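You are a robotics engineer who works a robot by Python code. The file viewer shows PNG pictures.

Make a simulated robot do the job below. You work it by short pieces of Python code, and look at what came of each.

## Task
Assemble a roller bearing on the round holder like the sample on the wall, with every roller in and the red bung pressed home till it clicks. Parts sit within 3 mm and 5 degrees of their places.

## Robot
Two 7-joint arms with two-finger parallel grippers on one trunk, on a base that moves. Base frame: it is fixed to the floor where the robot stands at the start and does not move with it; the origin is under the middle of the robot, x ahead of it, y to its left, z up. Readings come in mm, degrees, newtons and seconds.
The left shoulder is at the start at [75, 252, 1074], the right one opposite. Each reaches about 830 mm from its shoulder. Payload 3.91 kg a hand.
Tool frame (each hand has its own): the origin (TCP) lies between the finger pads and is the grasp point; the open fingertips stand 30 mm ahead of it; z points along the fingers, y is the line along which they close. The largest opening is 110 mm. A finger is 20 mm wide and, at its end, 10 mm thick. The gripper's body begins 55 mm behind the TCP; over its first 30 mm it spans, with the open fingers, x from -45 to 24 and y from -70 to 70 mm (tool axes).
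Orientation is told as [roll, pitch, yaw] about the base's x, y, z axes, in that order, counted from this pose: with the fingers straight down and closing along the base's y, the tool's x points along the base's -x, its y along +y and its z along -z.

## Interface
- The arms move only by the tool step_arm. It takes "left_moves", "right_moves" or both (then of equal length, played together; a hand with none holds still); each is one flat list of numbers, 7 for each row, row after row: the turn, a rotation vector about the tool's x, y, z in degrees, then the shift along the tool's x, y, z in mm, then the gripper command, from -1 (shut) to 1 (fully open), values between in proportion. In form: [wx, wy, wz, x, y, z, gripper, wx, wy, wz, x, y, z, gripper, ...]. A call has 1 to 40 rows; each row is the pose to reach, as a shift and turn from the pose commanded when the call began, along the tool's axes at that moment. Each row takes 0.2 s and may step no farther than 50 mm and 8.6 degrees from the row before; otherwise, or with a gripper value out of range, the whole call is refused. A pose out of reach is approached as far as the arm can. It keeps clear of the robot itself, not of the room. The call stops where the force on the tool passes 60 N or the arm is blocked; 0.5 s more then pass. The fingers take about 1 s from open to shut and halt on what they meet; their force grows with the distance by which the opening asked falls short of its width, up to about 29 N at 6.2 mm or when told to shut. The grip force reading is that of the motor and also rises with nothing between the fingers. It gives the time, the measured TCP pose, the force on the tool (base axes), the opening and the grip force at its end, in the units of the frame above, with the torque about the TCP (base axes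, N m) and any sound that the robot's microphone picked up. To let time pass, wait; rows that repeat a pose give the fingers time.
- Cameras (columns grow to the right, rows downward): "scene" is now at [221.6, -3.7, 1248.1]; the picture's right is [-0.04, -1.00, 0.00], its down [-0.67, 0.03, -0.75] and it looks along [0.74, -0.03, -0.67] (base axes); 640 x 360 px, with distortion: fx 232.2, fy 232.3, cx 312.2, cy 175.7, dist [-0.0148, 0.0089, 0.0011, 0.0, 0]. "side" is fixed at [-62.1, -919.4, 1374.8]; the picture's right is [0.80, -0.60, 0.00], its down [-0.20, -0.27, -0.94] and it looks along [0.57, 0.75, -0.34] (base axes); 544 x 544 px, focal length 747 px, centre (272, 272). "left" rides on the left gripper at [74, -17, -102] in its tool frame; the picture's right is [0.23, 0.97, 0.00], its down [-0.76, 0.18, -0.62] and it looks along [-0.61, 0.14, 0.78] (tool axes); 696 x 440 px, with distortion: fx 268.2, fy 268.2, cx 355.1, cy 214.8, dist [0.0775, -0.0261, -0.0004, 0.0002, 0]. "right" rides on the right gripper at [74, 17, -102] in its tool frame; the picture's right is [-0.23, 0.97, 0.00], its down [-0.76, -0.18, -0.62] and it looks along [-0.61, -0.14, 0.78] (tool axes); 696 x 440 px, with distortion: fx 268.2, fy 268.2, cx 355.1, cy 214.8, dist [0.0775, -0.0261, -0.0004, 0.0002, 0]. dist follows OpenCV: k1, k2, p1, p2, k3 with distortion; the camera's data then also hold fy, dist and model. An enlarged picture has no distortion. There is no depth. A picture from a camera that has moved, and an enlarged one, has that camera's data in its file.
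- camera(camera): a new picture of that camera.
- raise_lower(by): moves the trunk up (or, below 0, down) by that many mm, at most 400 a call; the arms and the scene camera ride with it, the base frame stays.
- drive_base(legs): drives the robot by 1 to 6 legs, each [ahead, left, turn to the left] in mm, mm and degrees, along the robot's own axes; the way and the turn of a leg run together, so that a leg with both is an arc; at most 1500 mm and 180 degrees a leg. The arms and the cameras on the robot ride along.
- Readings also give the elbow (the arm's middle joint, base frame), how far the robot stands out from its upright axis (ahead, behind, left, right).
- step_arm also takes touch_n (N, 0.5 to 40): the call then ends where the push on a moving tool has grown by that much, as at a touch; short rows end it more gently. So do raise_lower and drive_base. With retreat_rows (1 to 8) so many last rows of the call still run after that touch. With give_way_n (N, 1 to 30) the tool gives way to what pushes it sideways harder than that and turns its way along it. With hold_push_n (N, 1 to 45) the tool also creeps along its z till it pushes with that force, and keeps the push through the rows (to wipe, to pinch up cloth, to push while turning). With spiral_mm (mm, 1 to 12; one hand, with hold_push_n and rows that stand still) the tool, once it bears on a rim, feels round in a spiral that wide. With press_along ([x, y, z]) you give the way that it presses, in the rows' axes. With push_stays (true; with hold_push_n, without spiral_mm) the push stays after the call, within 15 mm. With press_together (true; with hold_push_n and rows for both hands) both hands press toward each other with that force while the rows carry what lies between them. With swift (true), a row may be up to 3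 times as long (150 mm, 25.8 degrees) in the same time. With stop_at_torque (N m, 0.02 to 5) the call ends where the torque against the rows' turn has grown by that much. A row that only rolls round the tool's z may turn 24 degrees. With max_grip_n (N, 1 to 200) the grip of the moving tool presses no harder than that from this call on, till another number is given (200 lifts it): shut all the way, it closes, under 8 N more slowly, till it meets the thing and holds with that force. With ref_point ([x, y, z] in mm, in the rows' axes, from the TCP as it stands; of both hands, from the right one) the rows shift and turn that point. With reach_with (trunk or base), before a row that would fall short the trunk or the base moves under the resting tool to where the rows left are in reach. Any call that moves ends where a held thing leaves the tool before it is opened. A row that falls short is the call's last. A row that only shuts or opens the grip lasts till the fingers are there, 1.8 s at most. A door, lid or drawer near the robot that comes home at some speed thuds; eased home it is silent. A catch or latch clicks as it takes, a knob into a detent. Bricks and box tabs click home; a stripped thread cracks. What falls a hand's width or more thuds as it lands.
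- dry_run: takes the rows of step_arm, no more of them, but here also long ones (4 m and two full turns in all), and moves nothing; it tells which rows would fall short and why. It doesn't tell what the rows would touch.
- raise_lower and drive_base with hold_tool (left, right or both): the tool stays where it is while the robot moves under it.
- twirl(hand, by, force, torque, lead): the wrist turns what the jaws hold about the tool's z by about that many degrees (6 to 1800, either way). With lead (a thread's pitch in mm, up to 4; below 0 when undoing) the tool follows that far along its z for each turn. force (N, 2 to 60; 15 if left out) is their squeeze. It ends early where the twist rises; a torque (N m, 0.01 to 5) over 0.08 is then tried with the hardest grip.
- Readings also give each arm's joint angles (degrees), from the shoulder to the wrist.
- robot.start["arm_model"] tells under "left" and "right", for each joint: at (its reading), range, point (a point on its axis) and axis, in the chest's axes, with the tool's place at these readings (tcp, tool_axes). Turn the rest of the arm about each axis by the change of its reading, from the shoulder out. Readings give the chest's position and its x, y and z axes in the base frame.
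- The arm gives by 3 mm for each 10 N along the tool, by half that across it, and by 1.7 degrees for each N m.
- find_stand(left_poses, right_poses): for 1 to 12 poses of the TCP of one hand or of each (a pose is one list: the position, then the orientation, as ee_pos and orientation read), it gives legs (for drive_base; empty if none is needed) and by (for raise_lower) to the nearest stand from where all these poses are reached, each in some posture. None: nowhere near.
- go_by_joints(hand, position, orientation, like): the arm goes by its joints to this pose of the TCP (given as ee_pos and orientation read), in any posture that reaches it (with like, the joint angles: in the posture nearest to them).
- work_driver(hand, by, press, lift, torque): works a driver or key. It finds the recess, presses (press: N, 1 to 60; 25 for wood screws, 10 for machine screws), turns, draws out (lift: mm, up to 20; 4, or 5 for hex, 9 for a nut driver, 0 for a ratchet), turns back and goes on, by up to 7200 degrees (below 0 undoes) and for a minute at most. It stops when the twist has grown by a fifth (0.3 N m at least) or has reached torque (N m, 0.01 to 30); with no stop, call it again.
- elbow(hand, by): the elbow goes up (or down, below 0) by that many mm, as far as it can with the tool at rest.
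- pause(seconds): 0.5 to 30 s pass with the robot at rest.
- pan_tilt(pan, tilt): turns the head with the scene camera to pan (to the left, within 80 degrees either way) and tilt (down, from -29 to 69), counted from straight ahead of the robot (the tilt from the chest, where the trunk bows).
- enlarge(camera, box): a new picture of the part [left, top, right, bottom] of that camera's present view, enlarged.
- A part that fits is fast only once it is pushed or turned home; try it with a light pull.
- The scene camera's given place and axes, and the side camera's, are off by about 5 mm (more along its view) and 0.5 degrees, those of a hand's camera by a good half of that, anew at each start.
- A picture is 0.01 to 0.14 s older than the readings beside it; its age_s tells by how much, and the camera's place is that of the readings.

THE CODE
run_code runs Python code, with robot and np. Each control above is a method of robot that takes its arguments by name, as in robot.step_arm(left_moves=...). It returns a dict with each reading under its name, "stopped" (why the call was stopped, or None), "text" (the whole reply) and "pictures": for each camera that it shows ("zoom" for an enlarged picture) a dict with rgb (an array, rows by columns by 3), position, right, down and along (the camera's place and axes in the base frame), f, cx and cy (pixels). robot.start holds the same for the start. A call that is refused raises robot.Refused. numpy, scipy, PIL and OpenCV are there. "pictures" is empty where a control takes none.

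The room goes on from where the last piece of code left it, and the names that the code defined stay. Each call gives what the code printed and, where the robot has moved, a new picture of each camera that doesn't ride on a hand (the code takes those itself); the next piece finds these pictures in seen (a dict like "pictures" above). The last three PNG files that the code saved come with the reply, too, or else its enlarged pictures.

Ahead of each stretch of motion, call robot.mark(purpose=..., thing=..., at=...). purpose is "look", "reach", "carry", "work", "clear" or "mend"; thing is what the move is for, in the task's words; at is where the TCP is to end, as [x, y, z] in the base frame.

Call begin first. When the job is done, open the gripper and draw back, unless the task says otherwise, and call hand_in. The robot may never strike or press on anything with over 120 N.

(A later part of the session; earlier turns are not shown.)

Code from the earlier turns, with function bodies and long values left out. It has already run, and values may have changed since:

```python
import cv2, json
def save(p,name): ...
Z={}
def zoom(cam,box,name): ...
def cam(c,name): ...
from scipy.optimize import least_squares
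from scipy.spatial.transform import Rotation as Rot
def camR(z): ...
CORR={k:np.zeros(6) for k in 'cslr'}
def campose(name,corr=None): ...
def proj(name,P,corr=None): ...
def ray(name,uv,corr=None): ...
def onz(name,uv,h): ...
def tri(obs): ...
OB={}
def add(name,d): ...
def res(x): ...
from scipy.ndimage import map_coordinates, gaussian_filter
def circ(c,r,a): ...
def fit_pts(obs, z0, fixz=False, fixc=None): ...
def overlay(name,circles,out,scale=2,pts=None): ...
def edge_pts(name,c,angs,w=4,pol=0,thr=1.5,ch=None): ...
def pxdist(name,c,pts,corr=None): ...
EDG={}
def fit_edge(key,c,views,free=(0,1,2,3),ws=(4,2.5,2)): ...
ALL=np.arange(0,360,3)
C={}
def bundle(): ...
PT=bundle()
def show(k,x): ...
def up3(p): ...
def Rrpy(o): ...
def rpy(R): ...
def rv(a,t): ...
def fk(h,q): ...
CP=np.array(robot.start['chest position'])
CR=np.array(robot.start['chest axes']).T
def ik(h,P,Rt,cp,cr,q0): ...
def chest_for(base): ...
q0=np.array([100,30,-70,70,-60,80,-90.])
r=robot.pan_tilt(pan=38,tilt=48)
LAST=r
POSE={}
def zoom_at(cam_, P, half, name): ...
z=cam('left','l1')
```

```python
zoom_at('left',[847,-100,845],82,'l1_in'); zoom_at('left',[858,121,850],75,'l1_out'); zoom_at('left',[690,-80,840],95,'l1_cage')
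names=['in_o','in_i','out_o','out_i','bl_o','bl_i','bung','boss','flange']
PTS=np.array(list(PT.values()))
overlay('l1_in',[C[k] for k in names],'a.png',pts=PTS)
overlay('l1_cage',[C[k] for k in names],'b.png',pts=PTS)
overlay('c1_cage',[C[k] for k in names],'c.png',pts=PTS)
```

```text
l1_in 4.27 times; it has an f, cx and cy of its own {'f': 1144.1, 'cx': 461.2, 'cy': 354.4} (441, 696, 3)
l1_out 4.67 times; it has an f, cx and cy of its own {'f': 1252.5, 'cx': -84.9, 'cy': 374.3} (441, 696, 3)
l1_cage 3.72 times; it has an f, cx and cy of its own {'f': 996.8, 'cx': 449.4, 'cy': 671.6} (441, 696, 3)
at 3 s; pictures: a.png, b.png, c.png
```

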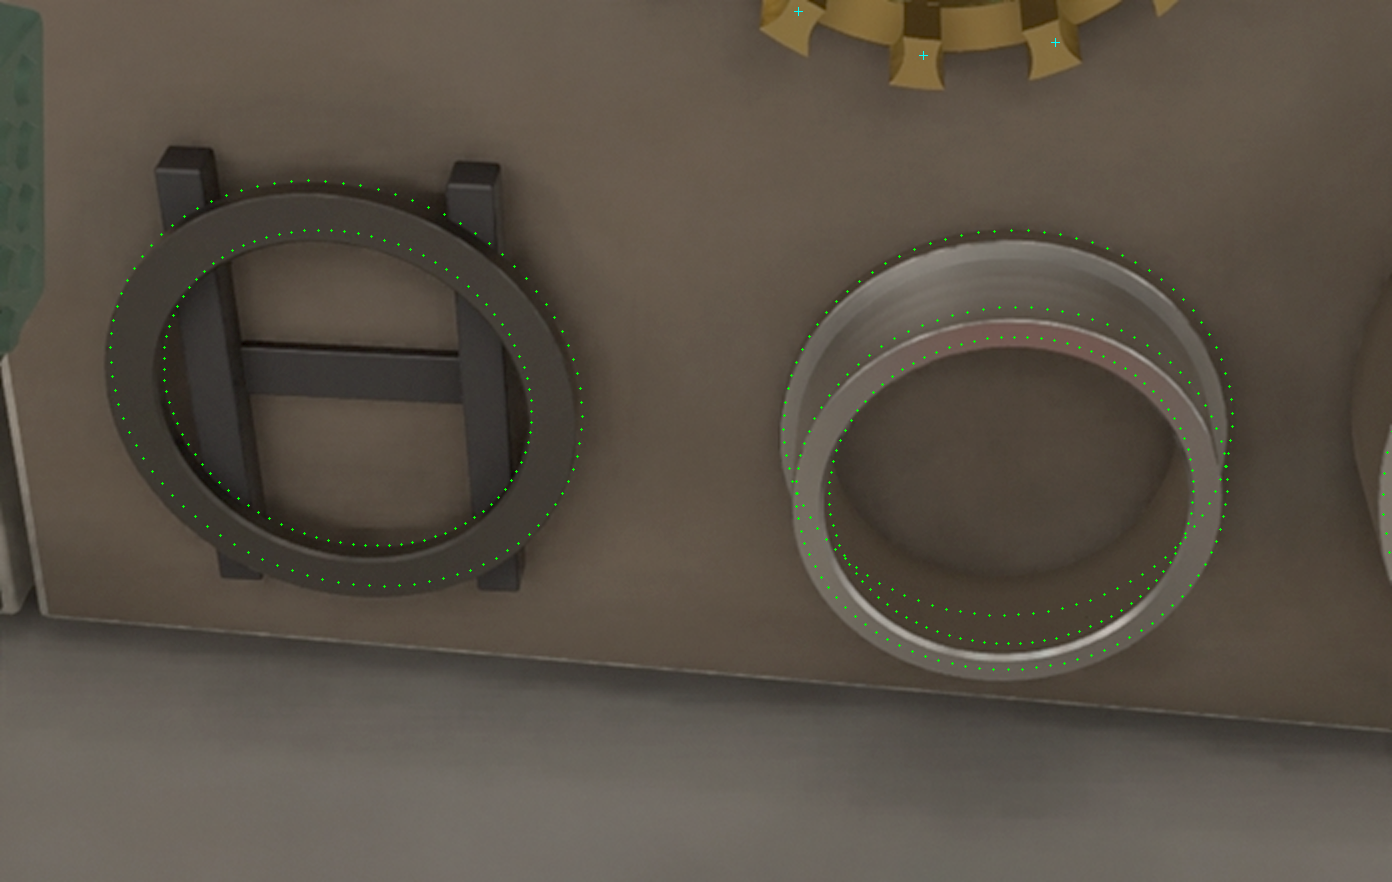

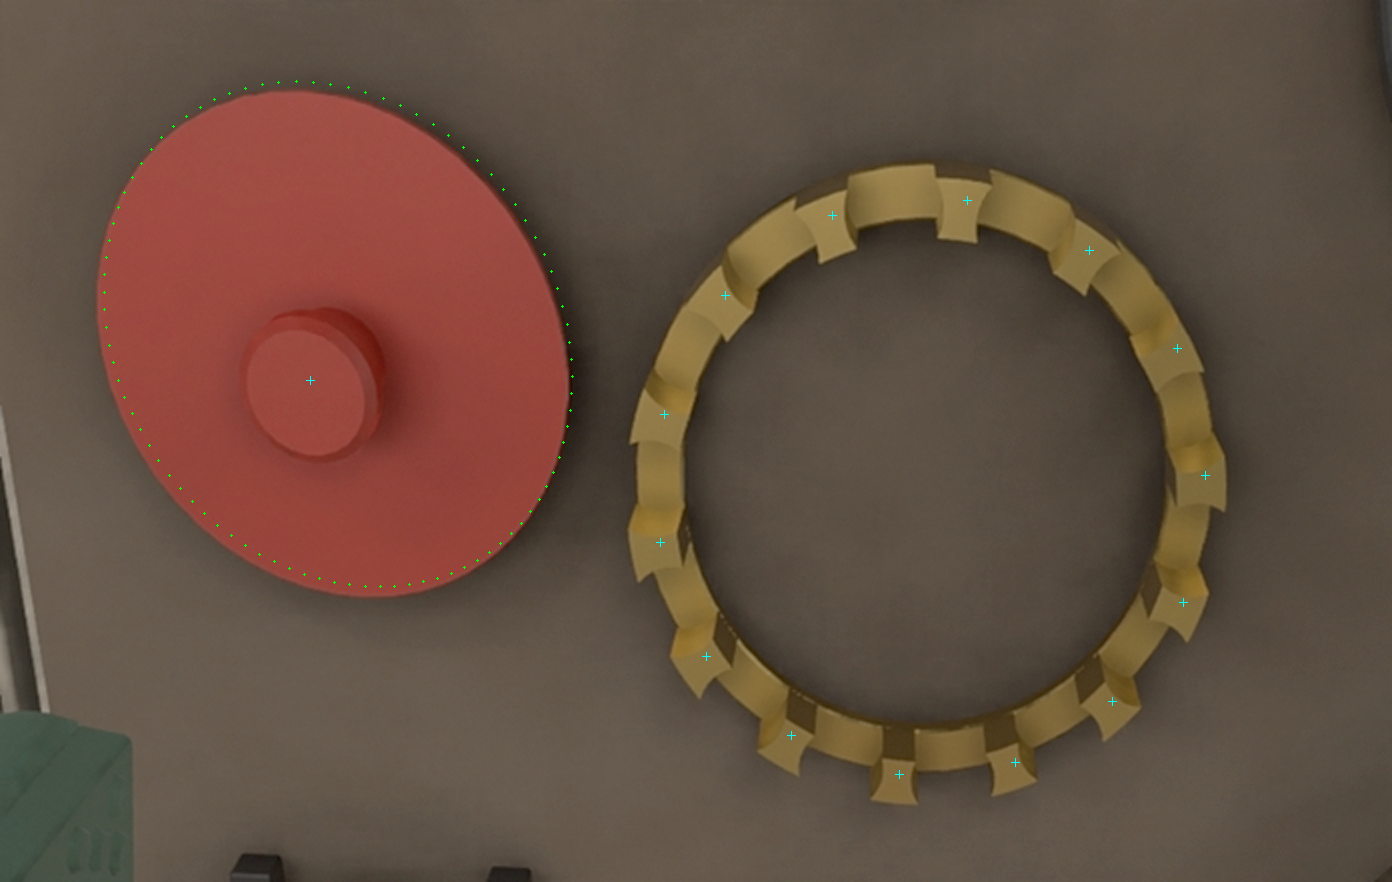

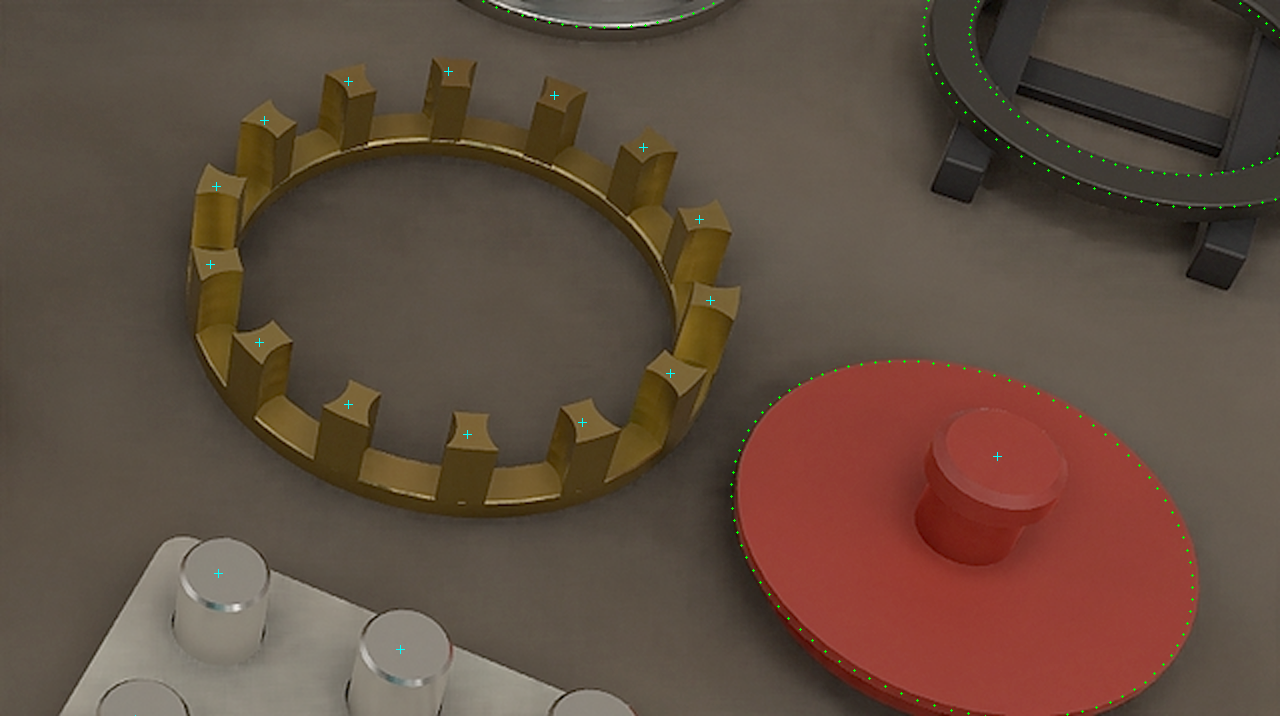

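```python
from scipy.spatial.transform import Slerp
from scipy.ndimage import gaussian_filter1d
CMD={h:(np.array(LAST[h+'_ee_pos'],float),Rrpy(LAST[h+'_orientation'])) for h in('left','right')}
GRIP={'left':110.,'right':110.}
def path(h,wps,v=38,w=7.5,blend=18,n=None,ease=True,g=None):
    # wps: list of (pos, rpy or matrix, opening or None) -> list of (p,R,opening)
    P=[CMD[h][0]]+[np.array(x[0],float) for x in wps]
    Rs=[CMD[h][1]]+[np.array(x[1]) if np.ndim(x[1])==2 else Rrpy(x[1]) for x in wps]
    G=[GRIP[h]]
    for x in wps: G.append(G[-1] if len(x)<3 or x[2] is None else x[2])
    rr=Rot.from_matrix(np.array(Rs)); 
    L=[max(np.linalg.norm(P[i+1]-P[i]),np.degrees((rr[i].inv()*rr[i+1]).magnitude())*v/w,1e-3) for i in range(len(wps))]
    S=np.r_[0,np.cumsum(L)]; s=np.linspace(0,S[-1],max(int(S[-1]*2),8)+1)
    D=np.stack([np.interp(s,S,np.array(P)[:,j]) for j in range(3)],1)
    if len(wps)>1 and blend:
        m=len(s)-1; ext=np.vstack([2*D[0]-D[:0:-1],D,2*D[-1]-D[-2::-1]])
        D=gaussian_filter1d(ext,blend/(s[1]-s[0])/2,axis=0,mode='nearest')[m:2*m+1]
    if n is None: n=int(np.ceil(S[-1]/v+(1.0 if ease and S[-1]>v/2 else 0)))
    sp=np.ones(n)
    if ease and n>2: sp[0]=.55; sp[-1]=.45
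    t=np.minimum(np.cumsum(sp)/sp.sum()*S[-1],S[-1]); sl=Slerp(S,rr)
    return [(np.array([np.interp(a,s,D[:,j]) for j in range(3)]),sl(a).as_matrix(),G[min(np.searchsorted(S,a-1e-6),len(G)-1)]) for a in t]
def rows(h,pl):
    p0,Rc=CMD[h]; o=[]
    for p,R,g in pl: o+=list(np.degrees(Rot.from_matrix(Rc.T@R).as_rotvec()))+list(Rc.T@(p-p0))+[float(np.clip(g/55-1,-1,1))]
    return [float(x) for x in o]
LOG=[]
def brief(r):
    t=[l for l in r['text'].split('\n') if not l.startswith(('right_','chest','head','trunk','stands','robot x','left_','time_s'))]
    print('t',r['time_s'],'pos',r['left_ee_pos'],'ori',r['left_orientation'],'F',r['left_wrist_force'],'T',r['left_ft_torque'],'w',r['left_gripper_width'],'gf',r['left_finger_force'],'| stop:',r['stopped'],t)
def run(pl,pr=None,**kw):
    global LAST
    a={'left_moves':rows('left',pl)}
    if pr: a['right_moves']=rows('right',pr)
    r=robot.step_arm(**a,**kw); LAST=r
    for h,q in(('left',pl),('right',pr)):
        if not q: continue
        GRIP[h]=q[-1][2]
        if r['stopped'] or any(k in kw for k in('hold_push_n','give_way_n')): CMD[h]=(np.array(r[h+'_ee_pos'],float),q[-1][1] if np.degrees(Rot.from_matrix(q[-1][1].T@Rrpy(r[h+'_orientation'])).magnitude())<1 else Rrpy(r[h+'_orientation']))
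        else: CMD[h]=(q[-1][0].copy(),q[-1][1].copy())
    LOG.append((pl[-1],{k:v for k,v in r.items() if k!='pictures'})); brief(r); print('   err',np.array(r['left_ee_pos'])-pl[-1][0],'q',r['left_joint angles'])
    return r
OI=[0,-20,-8]; RI=Rrpy(OI); GI=np.array([860.7,-32.6,845.]); TI=GI-20*RI[:,2]
pre=TI+np.array([-22,3,62])
pl=path('left',[(pre+[-60,0,90],OI),(pre,OI)],v=42)
pr=path('right',[([385,-575,920],[0,0,-17.6])],n=len(pl))
print(len(pl),TI,pre)
print(robot.dry_run(left_moves=rows('left',pl),right_moves=rows('right',pr))['text'])
print([onz('r0',p,822) for p in[(343,146),(5,156)]])
```

```text
8 [853.93 -31.65 863.79] [831.93 -28.65 925.79]
every row is in reach
[array([ 509.17, -202.81,  822.  ]), array([ 406.01, -743.89,  822.  ])]
at 3 s; pictures: scene, side
```

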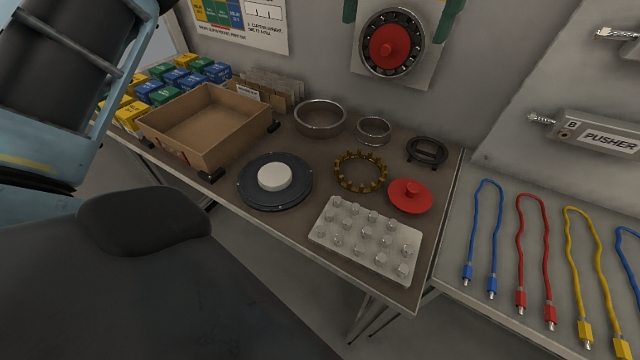

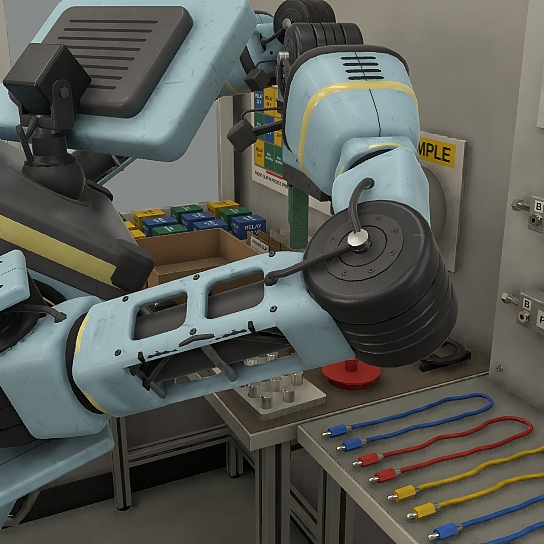

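```python
robot.mark(purpose='reach',thing='inner ring',at=list(TI))
pl=path('left',[(pre+[-60,0,90],OI),(pre,OI)],v=36)
pr=path('right',[([385,-575,920],[0,0,-17.6])],n=len(pl))
r=run(pl,pr); print(r['text'])
z=cam('left','l2'); POSE['l2']=(np.array(LAST['left_ee_pos']),np.array(LAST['left_orientation']))
Rt=Rrpy(LAST['left_orientation']); print(Rt.T@(z['position']-LAST['left_ee_pos']), camR(z)@Rt)
overlay('l2',[C[k] for k in names],'a.png',pts=PTS)
```

```text
t 5.7 pos [832.9, -26.8, 928.6] ori [0.1, -20.0, -7.9] F [1.1, 0.2, -0.7] T [0.0, -0.02, 0.0] w 110.1 gf 0.0 | stop: None ["left joints allow a turn about the tool's z of: [40.0, -300.0]", "right joints allow a turn about the tool's z of: [310.0, -30.0]"]
   err [0.97 1.85 2.81] q [128.4, 34.4, -96.0, 76.5, -100.0, 77.2, -126.6]
time_s: 5.7
left_ee_pos: [832.9, -26.8, 928.6]
left_orientation: [0.1, -20.0, -7.9]
left_wrist_force: [1.1, 0.2, -0.7]
left_ft_torque: [0.0, -0.02, 0.0]
left_gripper_width: 110.1
left_finger_force: 0.0
left_joint angles: [128.4, 34.4, -96.0, 76.5, -100.0, 77.2, -126.6]
left_elbow: [587.1, 233.0, 1107.2]
right_ee_pos: [384.5, -575.1, 917.3]
right_orientation: [0.1, 0.0, -17.6]
right_wrist_force: [0.3, 0.2, -0.2]
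right_ft_torque: [0.01, -0.03, 0.0]
right_gripper_width: 110.0
right_finger_force: 0.0
right_joint angles: [124.5, 81.2, -87.5, 118.6, -86.9, 94.6, -142.5]
right_elbow: [84.9, -651.7, 1079.7]
left joints allow a turn about the tool's z of: [40.0, -300.0]
right joints allow a turn about the tool's z of: [310.0, -30.0]
trunk travel left (down, up): [-338.0, 176.0]
robot x, y, heading: [112.5, -54.2, -17.6]
stands out: [707.0, 309.0, 487.0, 644.0]
chest position: [168.8, -72.7, 1084.8]
chest axes: [[0.8129, -0.2583, -0.522], [0.3028, 0.953, -0.0001], [0.4975, -0.158, 0.853]]
head pan, tilt: [38.0, 48.0]
[  72.83  -17.71 -102.31] [[ 0.23  0.97 -0.  ]
 [-0.76  0.18 -0.62]
 [-0.61  0.14  0.78]]
Traceback (most recent call last):
  File "code21", line 8, in <module>
    overlay('l2',[C[k] for k in names],'a.png',pts=PTS)
    ~~~~~~~^^^^^^^^^^^^^^^^^^^^^^^^^^^^^^^^^^^^^^^^^^^^
  File "code9", line 20, in overlay
    for u,v in uv: cv2.circle(im,(int(round((u+.5)*scale-.5)),int(round((v+.5)*scale-.5))),1,(0,255,0),-1)
                   ~~~~~~~~~~^^^^^^^^^^^^^^^^^^^^^^^^^^^^^^^^^^^^^^^^^^^^^^^^^^^^^^^^^^^^^^^^^^^^^^^^^^^^^
cv2.error: OpenCV(4.12.0) :-1: error: (-5:Bad argument) in function 'circle'
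> Overload resolution failed:
>  - Can't parse 'center'. Sequence item with index 0 has a wrong type
>  - Can't parse 'center'. Sequence item with index 0 has a wrong type
at 6 s; pictures: scene, side, l2.png
```

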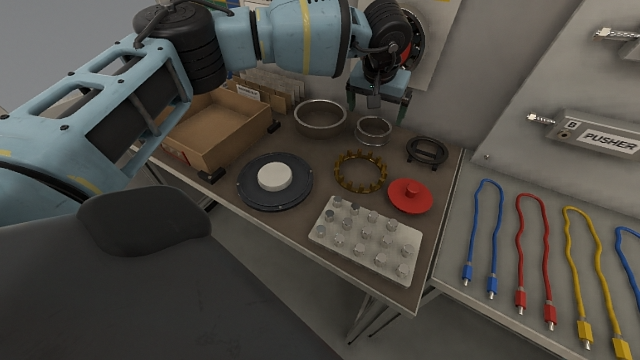

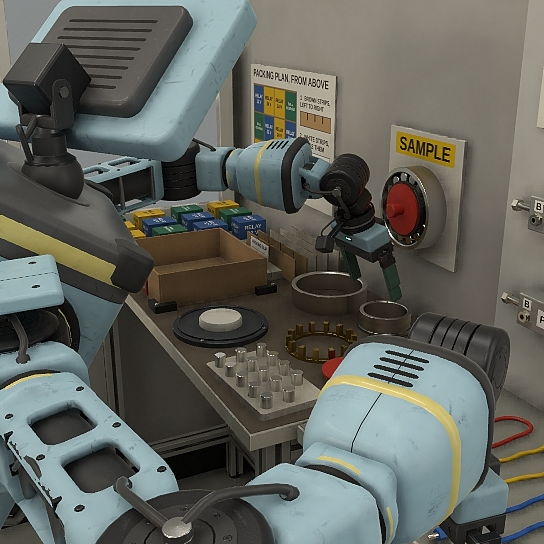

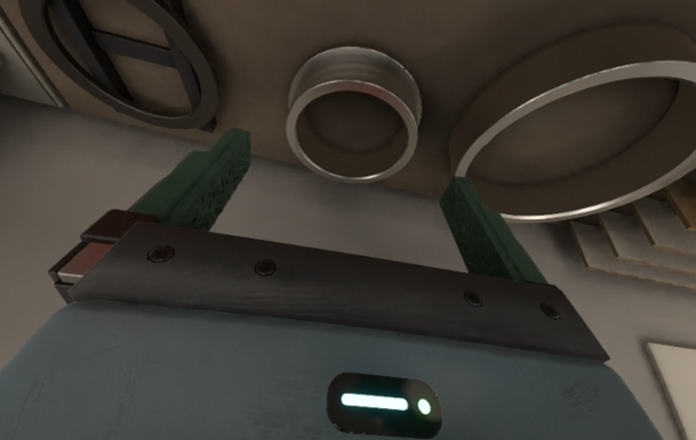

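```python
def overlay(name,circles,out,scale=2,pts=None,gam=0.7):
    im=cv2.resize(Z[name]['rgb'],None,fx=scale,fy=scale,interpolation=cv2.INTER_CUBIC)
    im=(255*(im/255.)**gam).astype(np.uint8)
    def px(uv): return [(int(round((u+.5)*scale-.5)),int(round((v+.5)*scale-.5))) for u,v in uv if abs(u)<2000 and abs(v)<2000]
    for c in circles:
        for q in px(proj(name,circ(c[:3],c[3],np.arange(0,360,4 if c[3]>15 else 15)))): cv2.circle(im,q,1,(0,255,0),-1)
    if pts is not None:
        for q in px(proj(name,np.array(pts))): cv2.drawMarker(im,q,(0,255,255),cv2.MARKER_CROSS,8,1)
    save(im,out)
def tcp(): return np.array(LAST['left_ee_pos'],float),Rrpy(LAST['left_orientation'])
def tips(w=None):
    p,R=tcp(); w=LAST['left_gripper_width'] if w is None else w
    return np.array([p+R@[x,s*(w/2+t),z] for s in(-1,1) for x in(-10,10) for t,z in((0,30),(10,30),(0,0))])
p,R=tcp()
zoom_at('left',p+R@[0,-58,20],60,'l2_f1'); zoom_at('left',p+R@[0,58,20],60,'l2_f2'); zoom_at('left',[860,-32,845],125,'l2_in')
zoom_at('side',p+R@[0,0,30],60,'s2_hand'); zoom_at('scene',p+R@[0,0,30],55,'c2_hand')
zoom_at('side',[616,142,840],55,'s2_holder')
overlay('l2_f1',[],'a.png',pts=tips(),gam=.5); overlay('l2_f2',[],'b.png',pts=tips(),gam=.5); overlay('s2_hand',[C[k] for k in names],'c.png',pts=tips())
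```

```text
l2_f1 5.85 times; it has an f, cx and cy of its own {'f': 1568.2, 'cx': 1000.2, 'cy': 541.9} (441, 696, 3)
l2_f2 5.90 times; it has an f, cx and cy of its own {'f': 1581.6, 'cx': -235.2, 'cy': 298.2} (441, 696, 3)
l2_in 2.83 times; it has an f, cx and cy of its own {'f': 757.9, 'cx': 353.7, 'cy': 459.5} (441, 696, 3)
s2_hand 4.53 times; it has an f, cx and cy of its own {'f': 3387.8, 'cx': -204.0, 'cy': 204.0} (544, 544, 3)
c2_hand 5.72 times; it has an f, cx and cy of its own {'f': 1329.2, 'cx': -35.9, 'cy': 539.7} (358, 640, 3)
s2_holder 4.95 times; it has an f, cx and cy of its own {'f': 3695.8, 'cx': 529.2, 'cy': 44.5} (544, 544, 3)
at 6 s; pictures: a.png, b.png, c.png
```

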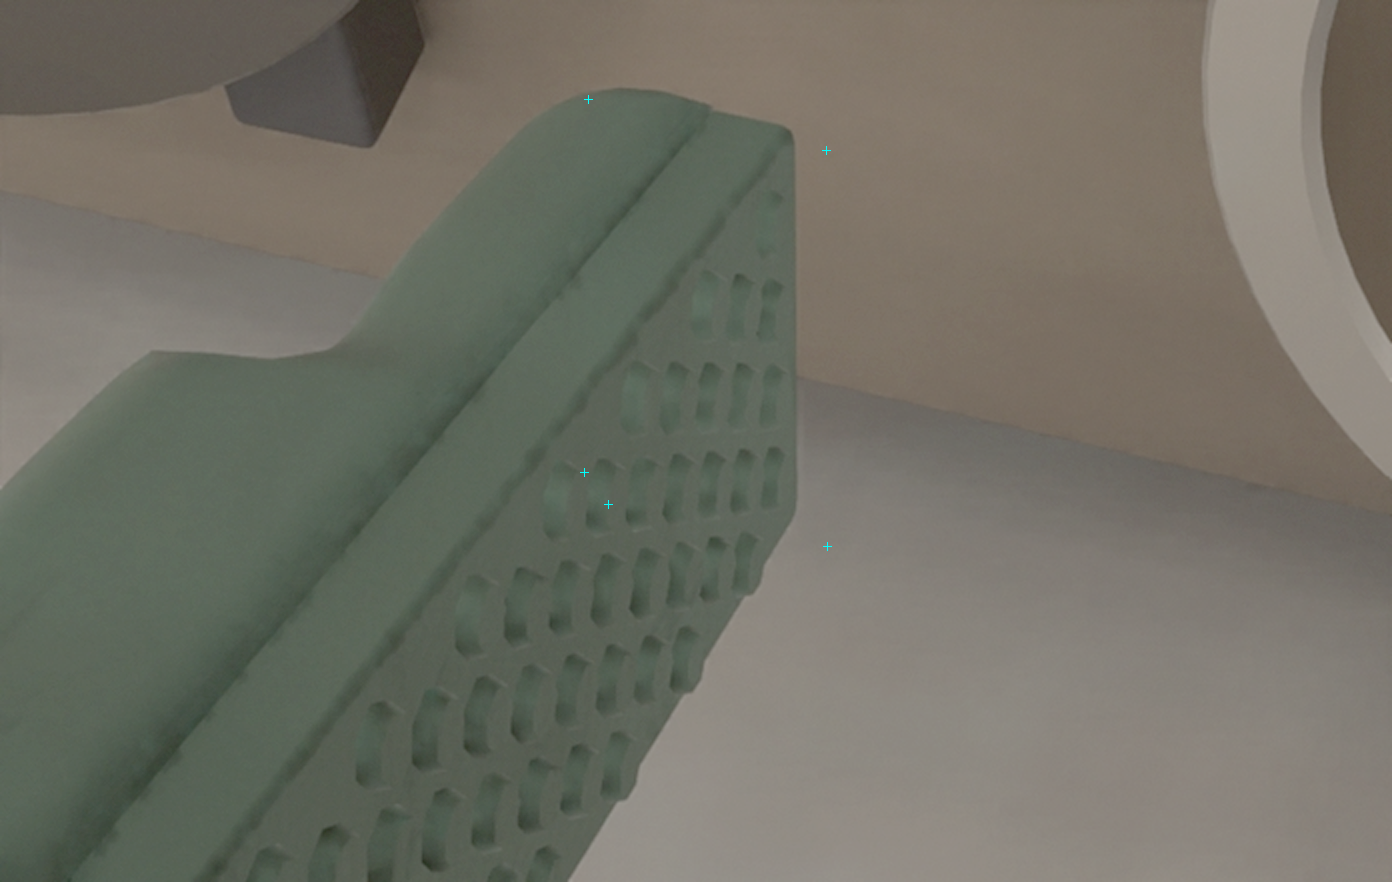

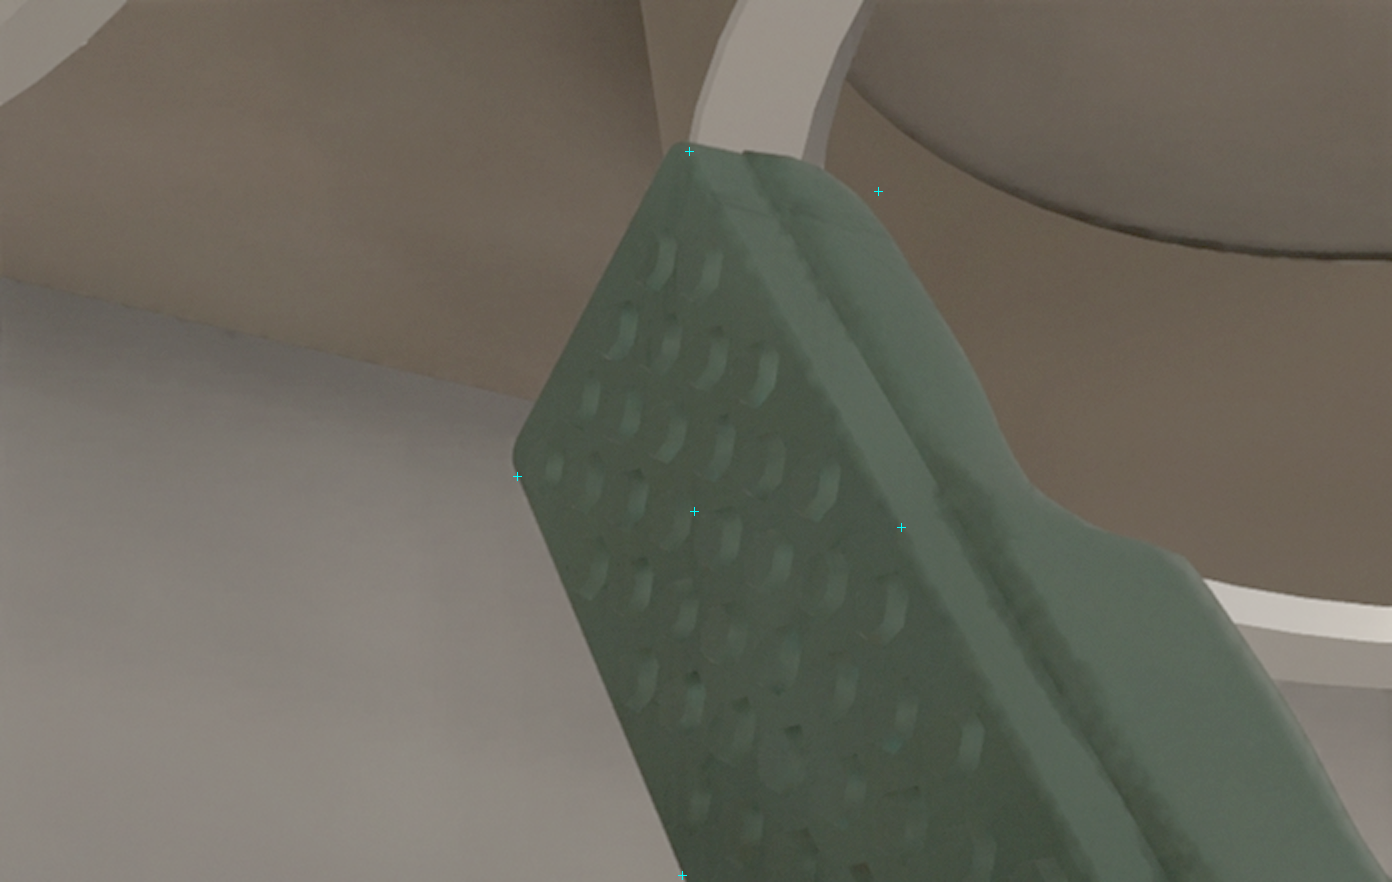

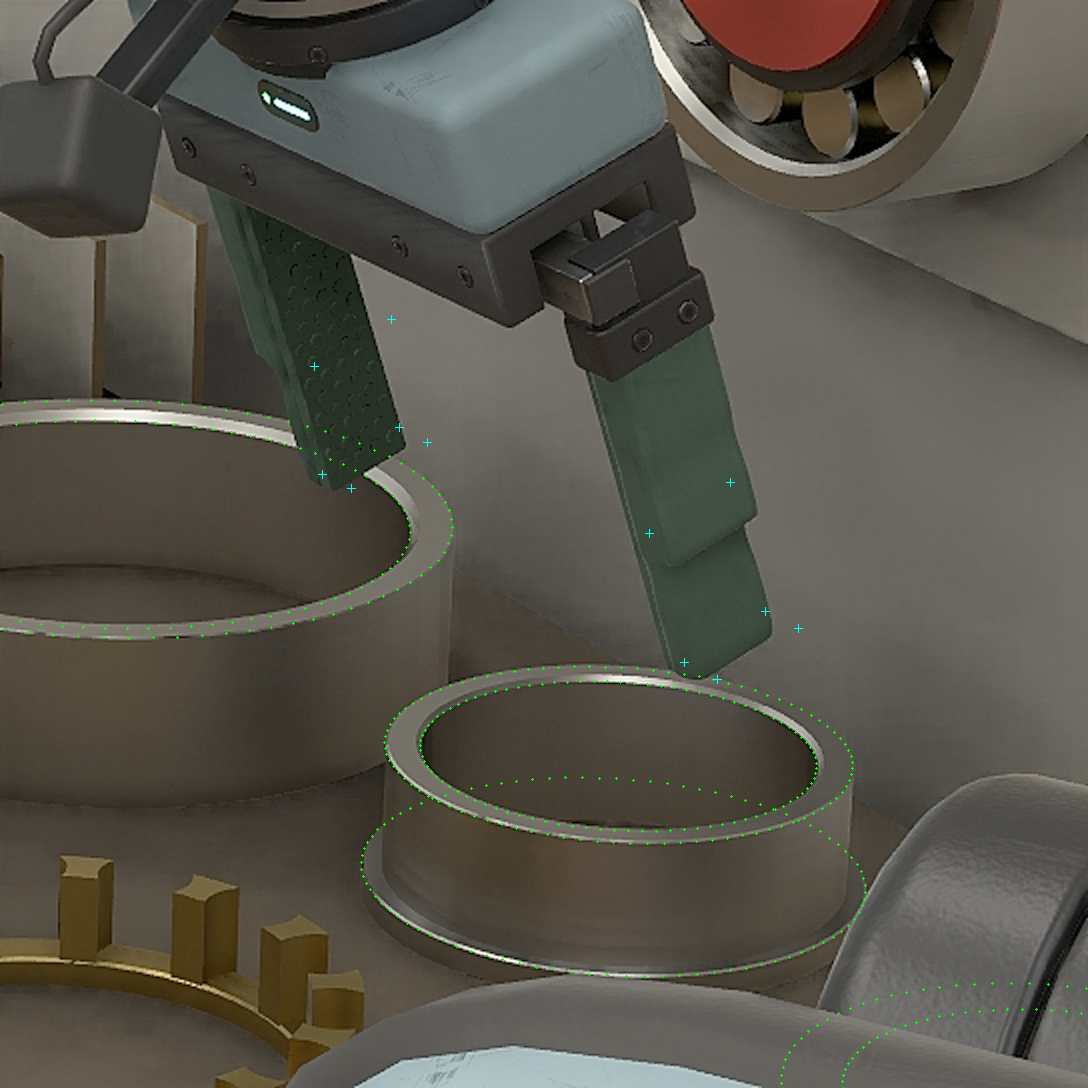

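```python
EP={}   # image -> epoch
def epoch(n): 
    import re; m=re.match(r'[cslr](\d+)',n); return int(m.group(1)) if m else 0
TCPS={0:(np.array(robot.start['left_ee_pos']),Rrpy(robot.start['left_orientation'])),1:(POSE['l1_in'][0],Rrpy(POSE['l1_in'][1])),2:tcp()}
OFF={}  # epoch -> hand offset (base frame)
COFF={} # epoch -> scene camera offset
ODO=np.zeros(3)
MNT=np.array([74,-17,-102.])
_RC={}
def campose(name,corr=None):
    z=Z[name]; cr=corr or dict(CORR,off=OFF,coff=COFF,odo=ODO); c=cr[name[0]]; e=epoch(name)
    if id(z) not in _RC or _RC[id(z)][0] is not z: _RC[id(z)]=(z,camR(z))
    R=_RC[id(z)][1]; p=np.array(z['position'],float)
    if name[0]=='l': p=TCPS[e][0]+TCPS[e][1]@MNT+cr['off'].get(e,0)
    if name[0]=='c': p=(p if e==0 else np.array(Z['c1_cage']['position']))+cr['coff'].get(e,0)
    if name[0]=='s': p=np.array(Z['s_tray']['position'],float)
    p=p+R.T@c[:3]; th=np.linalg.norm(c[3:])
    if th>0: R=rv(c[3:],np.radians(th))@R
    if e==0 and name[0]!='s':
        o=cr['odo']; Rz=rv(np.array([0,0,1.]),np.radians(o[2])); p=Rz@p+[o[0],o[1],0]; R=R@Rz.T
    return p,R
def centre_obs(name,c,angs=ALL,pol=0,ws=(9,4,2),free=(0,1,3),search=5):
    # coarse search then apparent-circle fit; gives the projected centre
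    c=np.array(c,float); g=gaussian_filter(Z[name]['rgb'].astype(float),(1,1,0)); gy,gx=np.gradient(g,axis=(0,1)); m=np.minimum(np.sqrt((gx**2+gy**2).sum(2)),12)
    best=(-1,0,0)
    for dx in np.arange(-search,search+.1,.5):
        for dy in np.arange(-search,search+.1,.5):
            uv=proj(name,circ(c[:3]+[dx,dy,0],c[3],angs)); sc=map_coordinates(m,[uv[:,1],uv[:,0]],order=1).sum()
            if sc>best[0]: best=(sc,dx,dy)
    c[:2]+=best[1:]
    c=fit_edge(name,c,[(name,angs,pol)],free=free,ws=ws[1:]); return c
for k in('in_i','out_i','bl_i','boss'):
    for n,p in EDG[k][1]:
        if len(p)>90:
            c=centre_obs(n,C[k],search=1); add(n,{k:proj(n,c[:3])[0]})
NEW={}
for n,ks in {'l1_in':['in_i','bl_i'],'l1_out':['out_i'],'c1_black':['in_i','bl_i'],'c1_rings':['in_i','out_i'],'c1_holder':['boss'],'s2_holder':['boss'],'l2_in':['in_i'],'l2':['in_i','out_i','bl_i'],'s2_hand':['in_i'],'c2_hand':['in_i']}.items():
    for k in ks:
        c=centre_obs(n,C[k]); NEW[n,k]=c
overlay('l2',[c for (n,k),c in NEW.items() if n=='l2'],'a.png',pts=tips())
overlay('c2_hand',[c for (n,k),c in NEW.items() if n=='c2_hand'],'b.png',pts=tips())
overlay('s2_holder',[c for (n,k),c in NEW.items() if n=='s2_holder'],'c.png',pts=PTS)
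```

```text
c_black [860.1  -32.43 853.47  39.46] n [120] med 0.19
c_rings [860.14 -32.35 853.47  39.47] n [119] med 0.18
s_rings [860.71 -32.21 853.47  39.38] n [120] med 0.23
c_rings [858.61 120.93 858.61  64.86] n [114] med 0.27
c_black [ 832.43 -174.66  838.54   39.48] n [117] med 0.18
s_black [ 832.97 -174.63  838.54   39.45] n [118] med 0.19
c_holder [616.39 142.64 845.46  36.72] n [117] med 0.11
r_holder [616.65 142.42 845.46  36.72] n [114] med 0.11
l1_in [862.5  -32.63 853.47  39.73] n [120] med 0.19
l1_in [ 835.19 -175.07  838.54   39.91] n [120] med 0.21
l1_out [860.15 120.1  858.61  65.14] n [95] med 0.35
c1_black [861.39 -33.85 853.47  39.52] n [118] med 0.14
c1_black [ 833.88 -176.17  838.54   39.55] n [119] med 0.15
c1_rings [861.38 -33.8  853.47  39.53] n [118] med 0.13
c1_rings [859.6  119.48 858.61  64.93] n [115] med 0.23
c1_holder [617.47 141.51 845.46  36.73] n [116] med 0.09
s2_holder [616.57 142.76 845.46  36.75] n [119] med 0.12
l2_in [863.05 -31.81 853.47  39.12] n [111] med 0.15
l2 [862.59 -32.06 853.47  38.98] n [120] med 0.21
l2 [860.8  118.99 858.61  63.8 ] n [92] med 0.14
l2 [ 835.5  -172.42  838.54   39.02] n [91] med 0.14
s2_hand [860.71 -32.26 853.47  39.37] n [120] med 0.25
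c2_hand [861.07 -33.99 853.47  39.48] n [119] med 0.15
at 6 s; pictures: a.png, b.png, c.png
```

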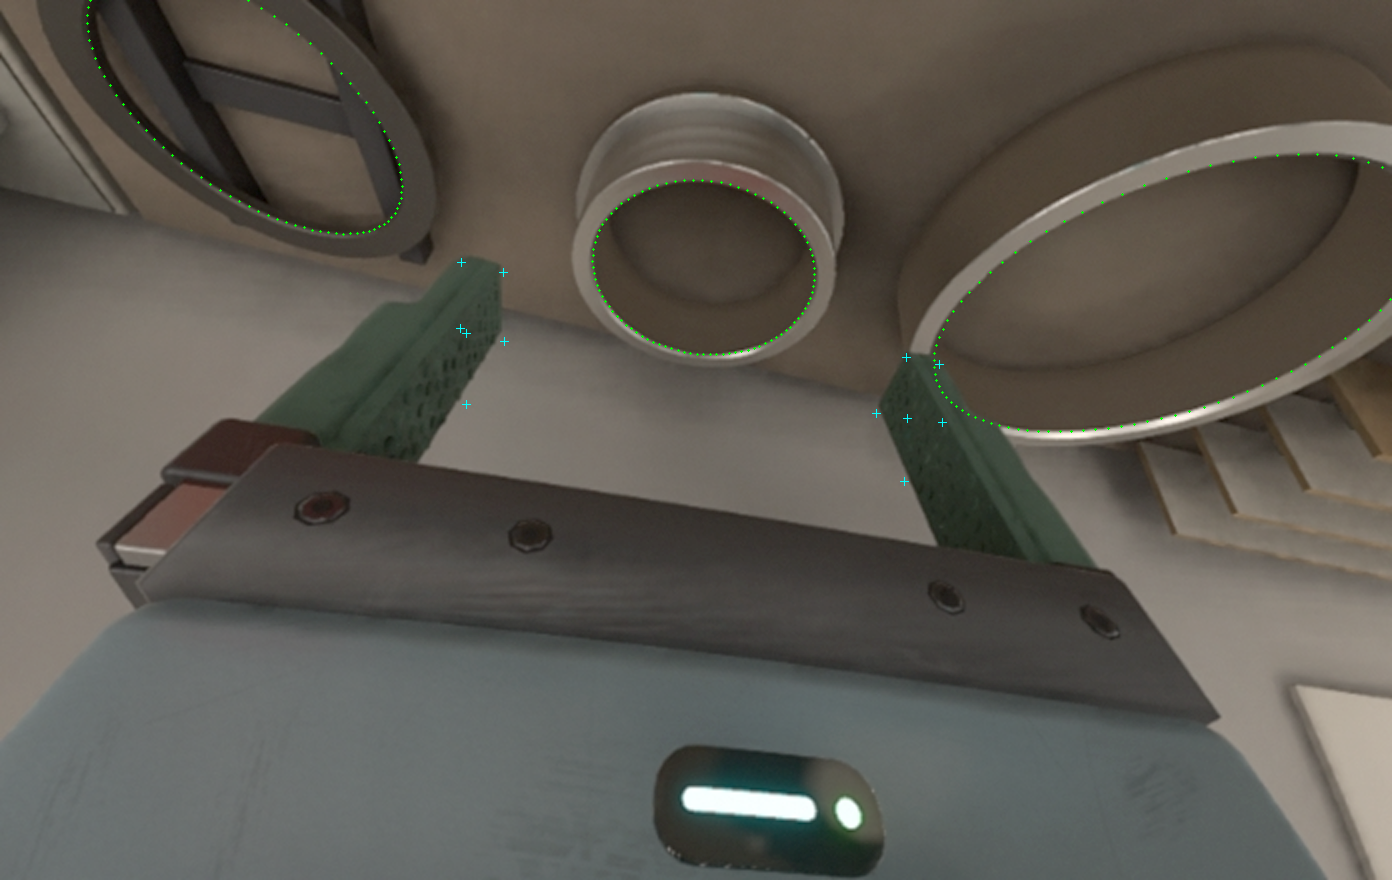

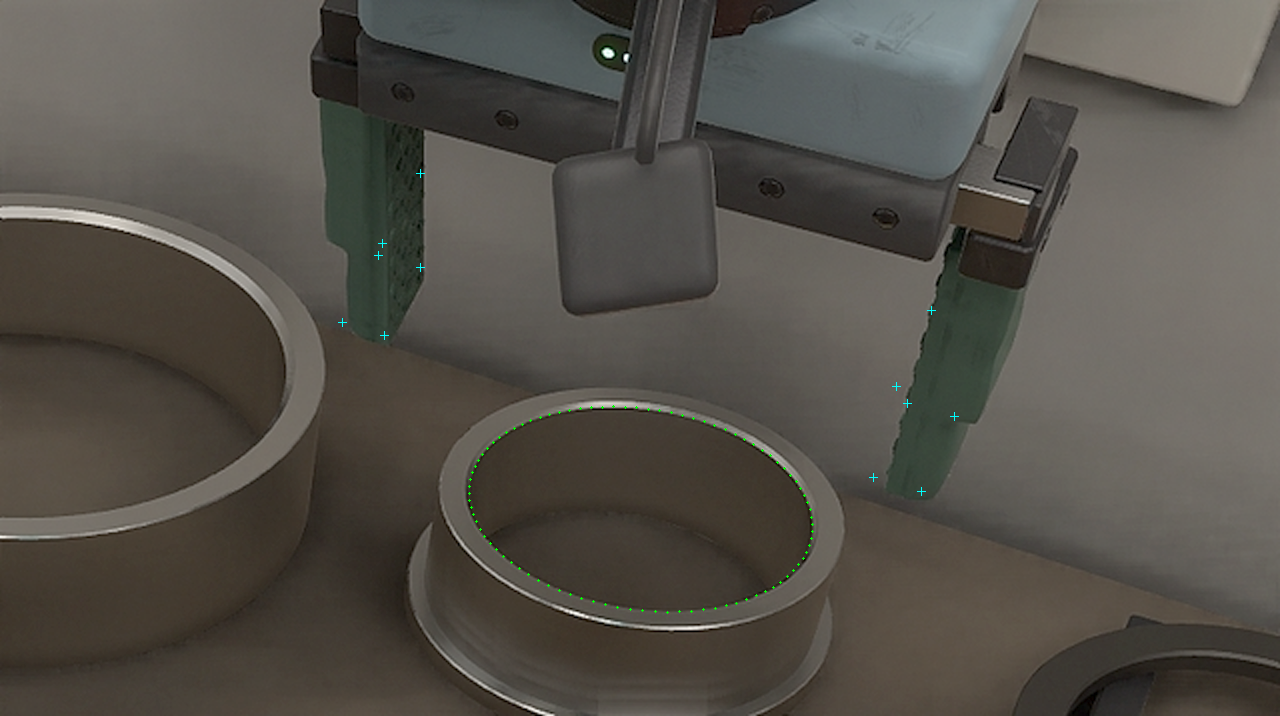

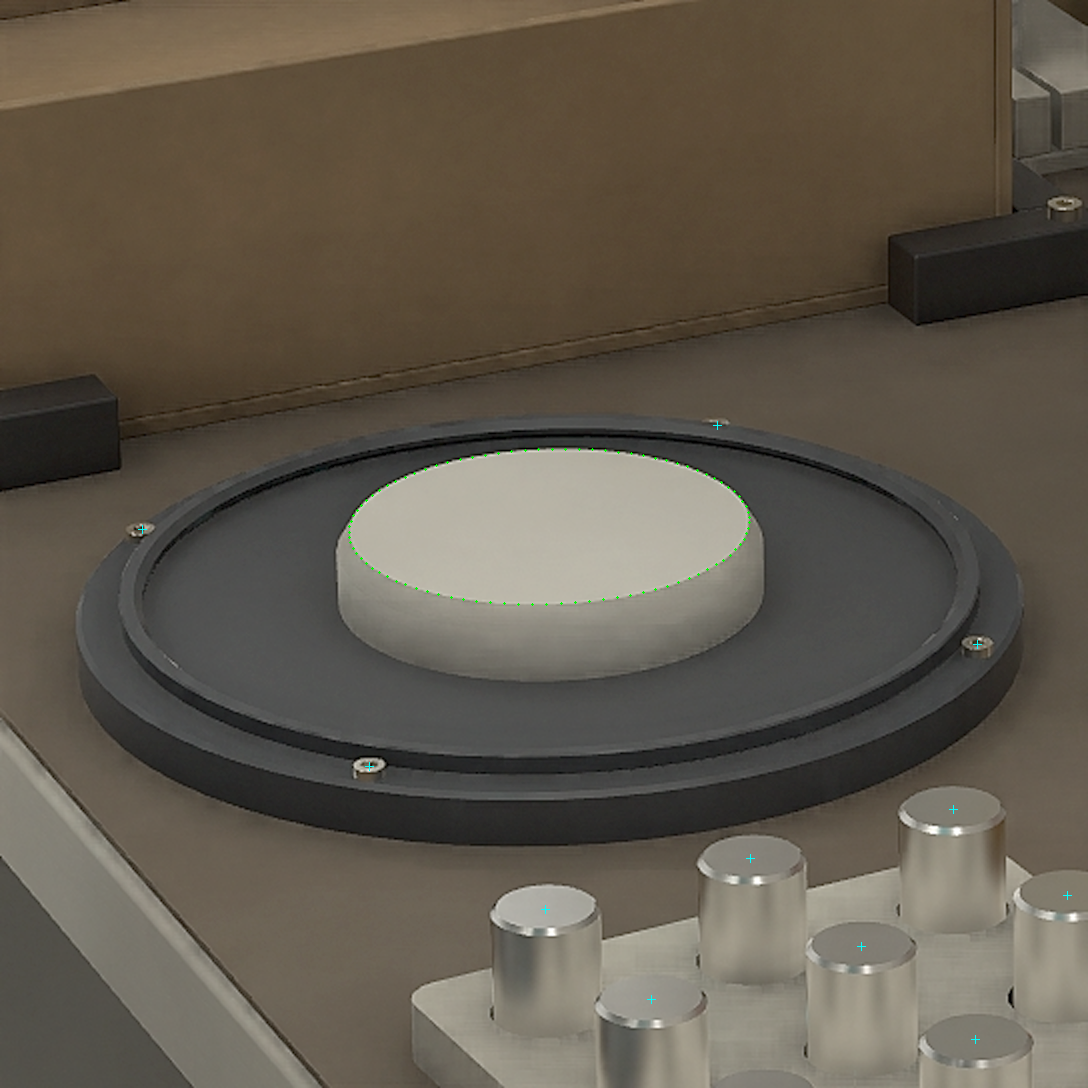

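```python
h2=lambda p:((p[0]+.5)/2-.5,(p[1]+.5)/2-.5)
for k in('in_i','out_i','bl_i','boss'): OB.pop(k,None)
CE=[]  # circle edge observations (key,name,pts)
for k in('in_i','out_i','bl_i','boss'):
    for n,p in EDG[k][1]:
        if len(p)>90: CE.append((k,n,p[::5]))
for (n,k),c in NEW.items():
    if n in('l2_in','s2_hand'): continue
    CE.append((k,n,edge_pts(n,c,ALL*1.,2)[::5]))
TO=[('l2',{'g0':(322,507),'g1':(530,535),'g2':(946,597),'g3':(1100,621)},.4),('c2_hand',{'g3':(402,92),'g2':(507,119),'g1':(771,187),'g0':(885,218),'++':(387,343),'-+':(424,277),'+-':(885,493)},.8),
('s2_hand',{'g3':(188,147),'g2':(248,174),'g1':(400,245),'g0':(465,276),'++':(333,492),'-+':(406,446)},.8),('l2_f1',{'+-':(794,128),'--':(797,517)},1.5),('l2_f2',{'++':(675,139),'-+':(508,453)},1.5)]
add('s2_holder',{'D':h2((139,528))})
add('l1_cage',{k:h2(v) for k,v in {'K':(306,392),'p0':(895,782),'p13':(1011,770),'p12':(1109,709),'p11':(1181,610),'p10':(1201,483),'p7':(961,210),'p6':(826,226),'p3':(655,552),'p2':(701,666),'p1':(787,744)}.items()})
add('c1_cage',{k:h2(v) for k,v in {'K':(999,452),'p0':(563,96),'p13':(454,71),'p1':(650,147),'p2':(706,219),'p3':(717,299),'p4':(677,372),'p5':(589,421),'p6':(473,432),'p7':(353,402),'p8':(265,341),'20':(225,571),'21':(406,646)}.items()})
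TP=np.array([24,45,22,-60,10,0.3,0.])
def toolpt(k,tp):
    if k[0]=='g': return np.array([tp[0],tp[6]+[-tp[1],-tp[2],tp[2],tp[1]][int(k[1])],tp[3]])
    sx,sy=[1 if a=='+' else -1 for a in k]; return np.array([sx*tp[4],sy*(55+tp[5]),30])
def rays(name,uv,corr):
    z=Z[name]; p,R=campose(name,corr)
    if 'dist' in z:
        K=np.array([[z['f'],0,z['cx']],[0,z['fy'],z['cy']],[0,0,1]]); xy=cv2.undistortPointsIter(np.array(uv,float).reshape(-1,1,2),K,np.array(z['dist']),None,None,(3,30,1e-6)).reshape(-1,2)
    else: xy=(np.array(uv)-[z['cx'],z['cy']])/z['f']
    return p,np.c_[xy,np.ones(len(xy))]@R
def bundle2():
    global ODO,TP
    keys=list(OB); ck=sorted({k for k,_,_ in CE}); eps=sorted(TCPS); ceps=[0,1,2]
    byim={}
    for i,k in enumerate(keys):
        for n,uv in OB[k]: byim.setdefault(n,[[],[]]); byim[n][0].append(i); byim[n][1].append(uv)
    x0=np.r_[np.concatenate([CORR[k] for k in 'cslr']),ODO,TP,np.concatenate([OFF.get(e,np.zeros(3)) for e in eps]),np.concatenate([COFF.get(e,np.zeros(3)) for e in ceps]),np.concatenate([C[k] for k in ck]),np.concatenate([PT[k] if k in PT else tri(OB[k]) for k in keys])]
    def un(x):
        cr={k:x[6*i:6*i+6] for i,k in enumerate('cslr')}; cr['odo']=x[24:27]; tp=x[27:34]; j=34
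        cr['off']={e:x[j+3*i:j+3*i+3] for i,e in enumerate(eps)}; j+=3*len(eps)
        cr['coff']={e:x[j+3*i:j+3*i+3] for i,e in enumerate(ceps)}; j+=3*len(ceps)
        cs={k:x[j+4*i:j+4*i+4] for i,k in enumerate(ck)}; j+=4*len(ck)
        return cr,tp,cs,x[j:].reshape(-1,3)
    def res(dx,v=False):
        cr,tp,cs,P=un(x0+dx); r={}
        for n,(ii,uv) in byim.items(): r['p'+n]=((proj(n,P[ii],cr)-uv)/.8).ravel()
        for k,n,uv in CE:
            p,d=rays(n,uv,cr); q=p+d*((cs[k][2]-p[2])/d[:,2])[:,None]; r['c'+n+k]=(np.linalg.norm(q[:,:2]-cs[k][:2],axis=1)-cs[k][3])/.5
        for n,dd,sg in TO:
            p,R=TCPS[epoch(n)]; p=p+cr['off'][epoch(n)]
            r['t'+n]=((proj(n,np.array([p+R@toolpt(k,tp) for k in dd]),cr)-[h2(u) for u in dd.values()])/sg).ravel()
        for g,f in (('r',lambda k:k[0] in '012'),('p',lambda k:k[0]=='p'),('s',lambda k:k in('A','B','C','D'))):
            zz=P[[f(k) for k in keys],2]; r['z'+g]=(zz-zz.mean())/.2
        for k in 'cs': r[k]=cr[k]/np.array([3,3,6,.4,.4,.4])
        for k in 'lr': r[k]=cr[k]/np.array([1.7,1.7,3,.22,.22,.22])
        r['odo']=cr['odo']/[1,1,.1]; r['tp']=(tp[4:]-[10,.3,0])/[.5,.5,.2]
        r['off']=np.concatenate(list(cr['off'].values()))/.4; r['coff']=np.concatenate(list(cr['coff'].values()))/1.
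        if v: print({k:round(float(np.sqrt(np.mean(a**2))),1) for k,a in r.items()})
        return np.concatenate(list(r.values()))
    s=least_squares(res,np.zeros(len(x0)),loss='soft_l1',f_scale=1.5,max_nfev=25); res(s.x,True)
    cr,TP,cs,P=un(x0+s.x)
    for k in 'cslr': CORR[k]=cr[k]; print(k,cr[k])
    ODO=cr['odo']; OFF.update(cr['off']); COFF.update(cr['coff']); C.update(cs); PT.update(zip(keys,P)); print(ODO,TP,OFF,COFF,cs)
import time; t=time.time(); bundle2(); print(time.time()-t)
print({k:PT[k] for k in('00','04','23','A','B','C','D','K')})
```

```text
{'pc_tray': 0.6, 'ps_tray': 0.6, 'pl_tray': 0.5, 'pc1_cage': 0.7, 'pr_tray': 0.4, 'pc_holder': 0.8, 'pl_holder': 0.9, 'pr_holder': 0.4, 'ps2_holder': 1.2, 'ps_cage': 0.6, 'pc_cage': 0.9, 'pr_cage': 0.9, 'pl_bung': 1.5, 'pl1_cage': 0.6, 'pc_plate': 0.4, 'ps_plate': 0.3, 'cc_blackin_i': 0.5, 'cc_ringsin_i': 0.4, 'cs_ringsin_i': 0.7, 'cc_ringsout_i': 0.8, 'cc_blackbl_i': 0.4, 'cs_blackbl_i': 0.4, 'cc_holderboss': 0.3, 'cr_holderboss': 0.3, 'cl1_inin_i': 0.7, 'cl1_inbl_i': 0.9, 'cl1_outout_i': 1.1, 'cc1_blackin_i': 0.5, 'cc1_blackbl_i': 0.4, 'cc1_ringsin_i': 0.5, 'cc1_ringsout_i': 0.6, 'cc1_holderboss': 0.3, 'cs2_holderboss': 0.3, 'cl2in_i': 0.6, 'cl2out_i': 1.7, 'cl2bl_i': 0.9, 'cc2_handin_i': 0.6, 'tl2': 0.7, 'tc2_hand': 0.9, 'ts2_hand': 0.5, 'tl2_f1': 0.3, 'tl2_f2': 0.4, 'zr': 0.2, 'zp': 0.4, 'zs': 0.2, 'c': 1.2, 's': 0.5, 'l': 0.6, 'r': 0.9, 'odo': 0.5, 'tp': 1.0, 'off': 0.7, 'coff': 0.2}
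c [-1.63 -0.14 10.43  0.38  0.66  0.44]
s [ 1.29  0.57 -4.74 -0.17  0.2   0.06]
l [ 0.1   1.3  -1.08  0.21 -0.19  0.02]
r [-1.07  1.96  0.33  0.33  0.14  0.01]
[ 0.42  0.54 -0.05] [ 23.71  45.89  25.2  -63.97   9.77   0.74  -0.3 ] {0: array([ 0.04,  0.15, -0.19]), 1: array([-0.31,  0.11, -0.32]), 2: array([ 0.16, -0.21,  0.65])} {0: array([-0.19,  0.05, -0.23]), 1: array([ 0.34,  0.06, -0.23]), 2: array([-0.04,  0.19,  0.31])} {'bl_i': array([ 839.38, -175.1 ,  837.94,   39.86]), 'boss': array([620.76, 143.97, 844.38,  37.  ]), 'in_i': array([866.55, -31.86, 853.24,  39.88]), 'out_i': array([863.74, 121.97, 858.94,  65.36])}
8.435279846191406
{'00': array([525.27,  -0.86, 849.42]), '04': array([ 506.35, -151.96,  849.36]), '23': array([ 586.39, -123.32,  849.45]), 'A': array([690.81, 191.53, 831.82]), 'B': array([668.49,  74.91, 831.91]), 'C': array([551.75,  96.74, 831.88]), 'D': array([573.96, 213.68, 831.9 ]), 'K': array([ 675.17, -148.33,  861.93])}
at 6 s; pictures: none, as the robot has not moved
```

```python
def sync(): CMD['left']=(np.array(LAST['left_ee_pos'],float),CMD['left'][1])
EPN=[2]
def snap(full=True):
    EPN[0]+=1; e=EPN[0]; TCPS[e]=tcp()
    if full: cam('left',f'l{e}')
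    return e
sync()
GI=np.array([866.5,-31.9,844.5]); TI=GI-20*RI[:,2]
robot.mark(purpose='reach',thing='inner ring',at=list(TI))
r=run(path('left',[(TI,OI)],v=25))
e=snap(); 
c=centre_obs(f'l{e}',C['in_i'],angs=np.arange(60,300,3.),search=2)
overlay(f'l{e}',[C['in_i']],'a.png',pts=tips())
```

```text
t 7.0 pos [859.5, -34.0, 860.6] ori [0.1, -20.0, -7.9] F [0.3, -0.2, -0.1] T [0.02, 0.0, -0.01] w 110.1 gf 0.0 | stop: None ["left joints allow a turn about the tool's z of: [40.0, -310.0]"]
   err [-0.23 -3.05 -2.69] q [121.6, 30.1, -97.1, 66.8, -102.4, 70.2, -130.2]
l3 [864.09 -32.99 853.24  39.1 ] n [80] med 0.19
at 7 s; pictures: scene, side, l3.png, a.png
```

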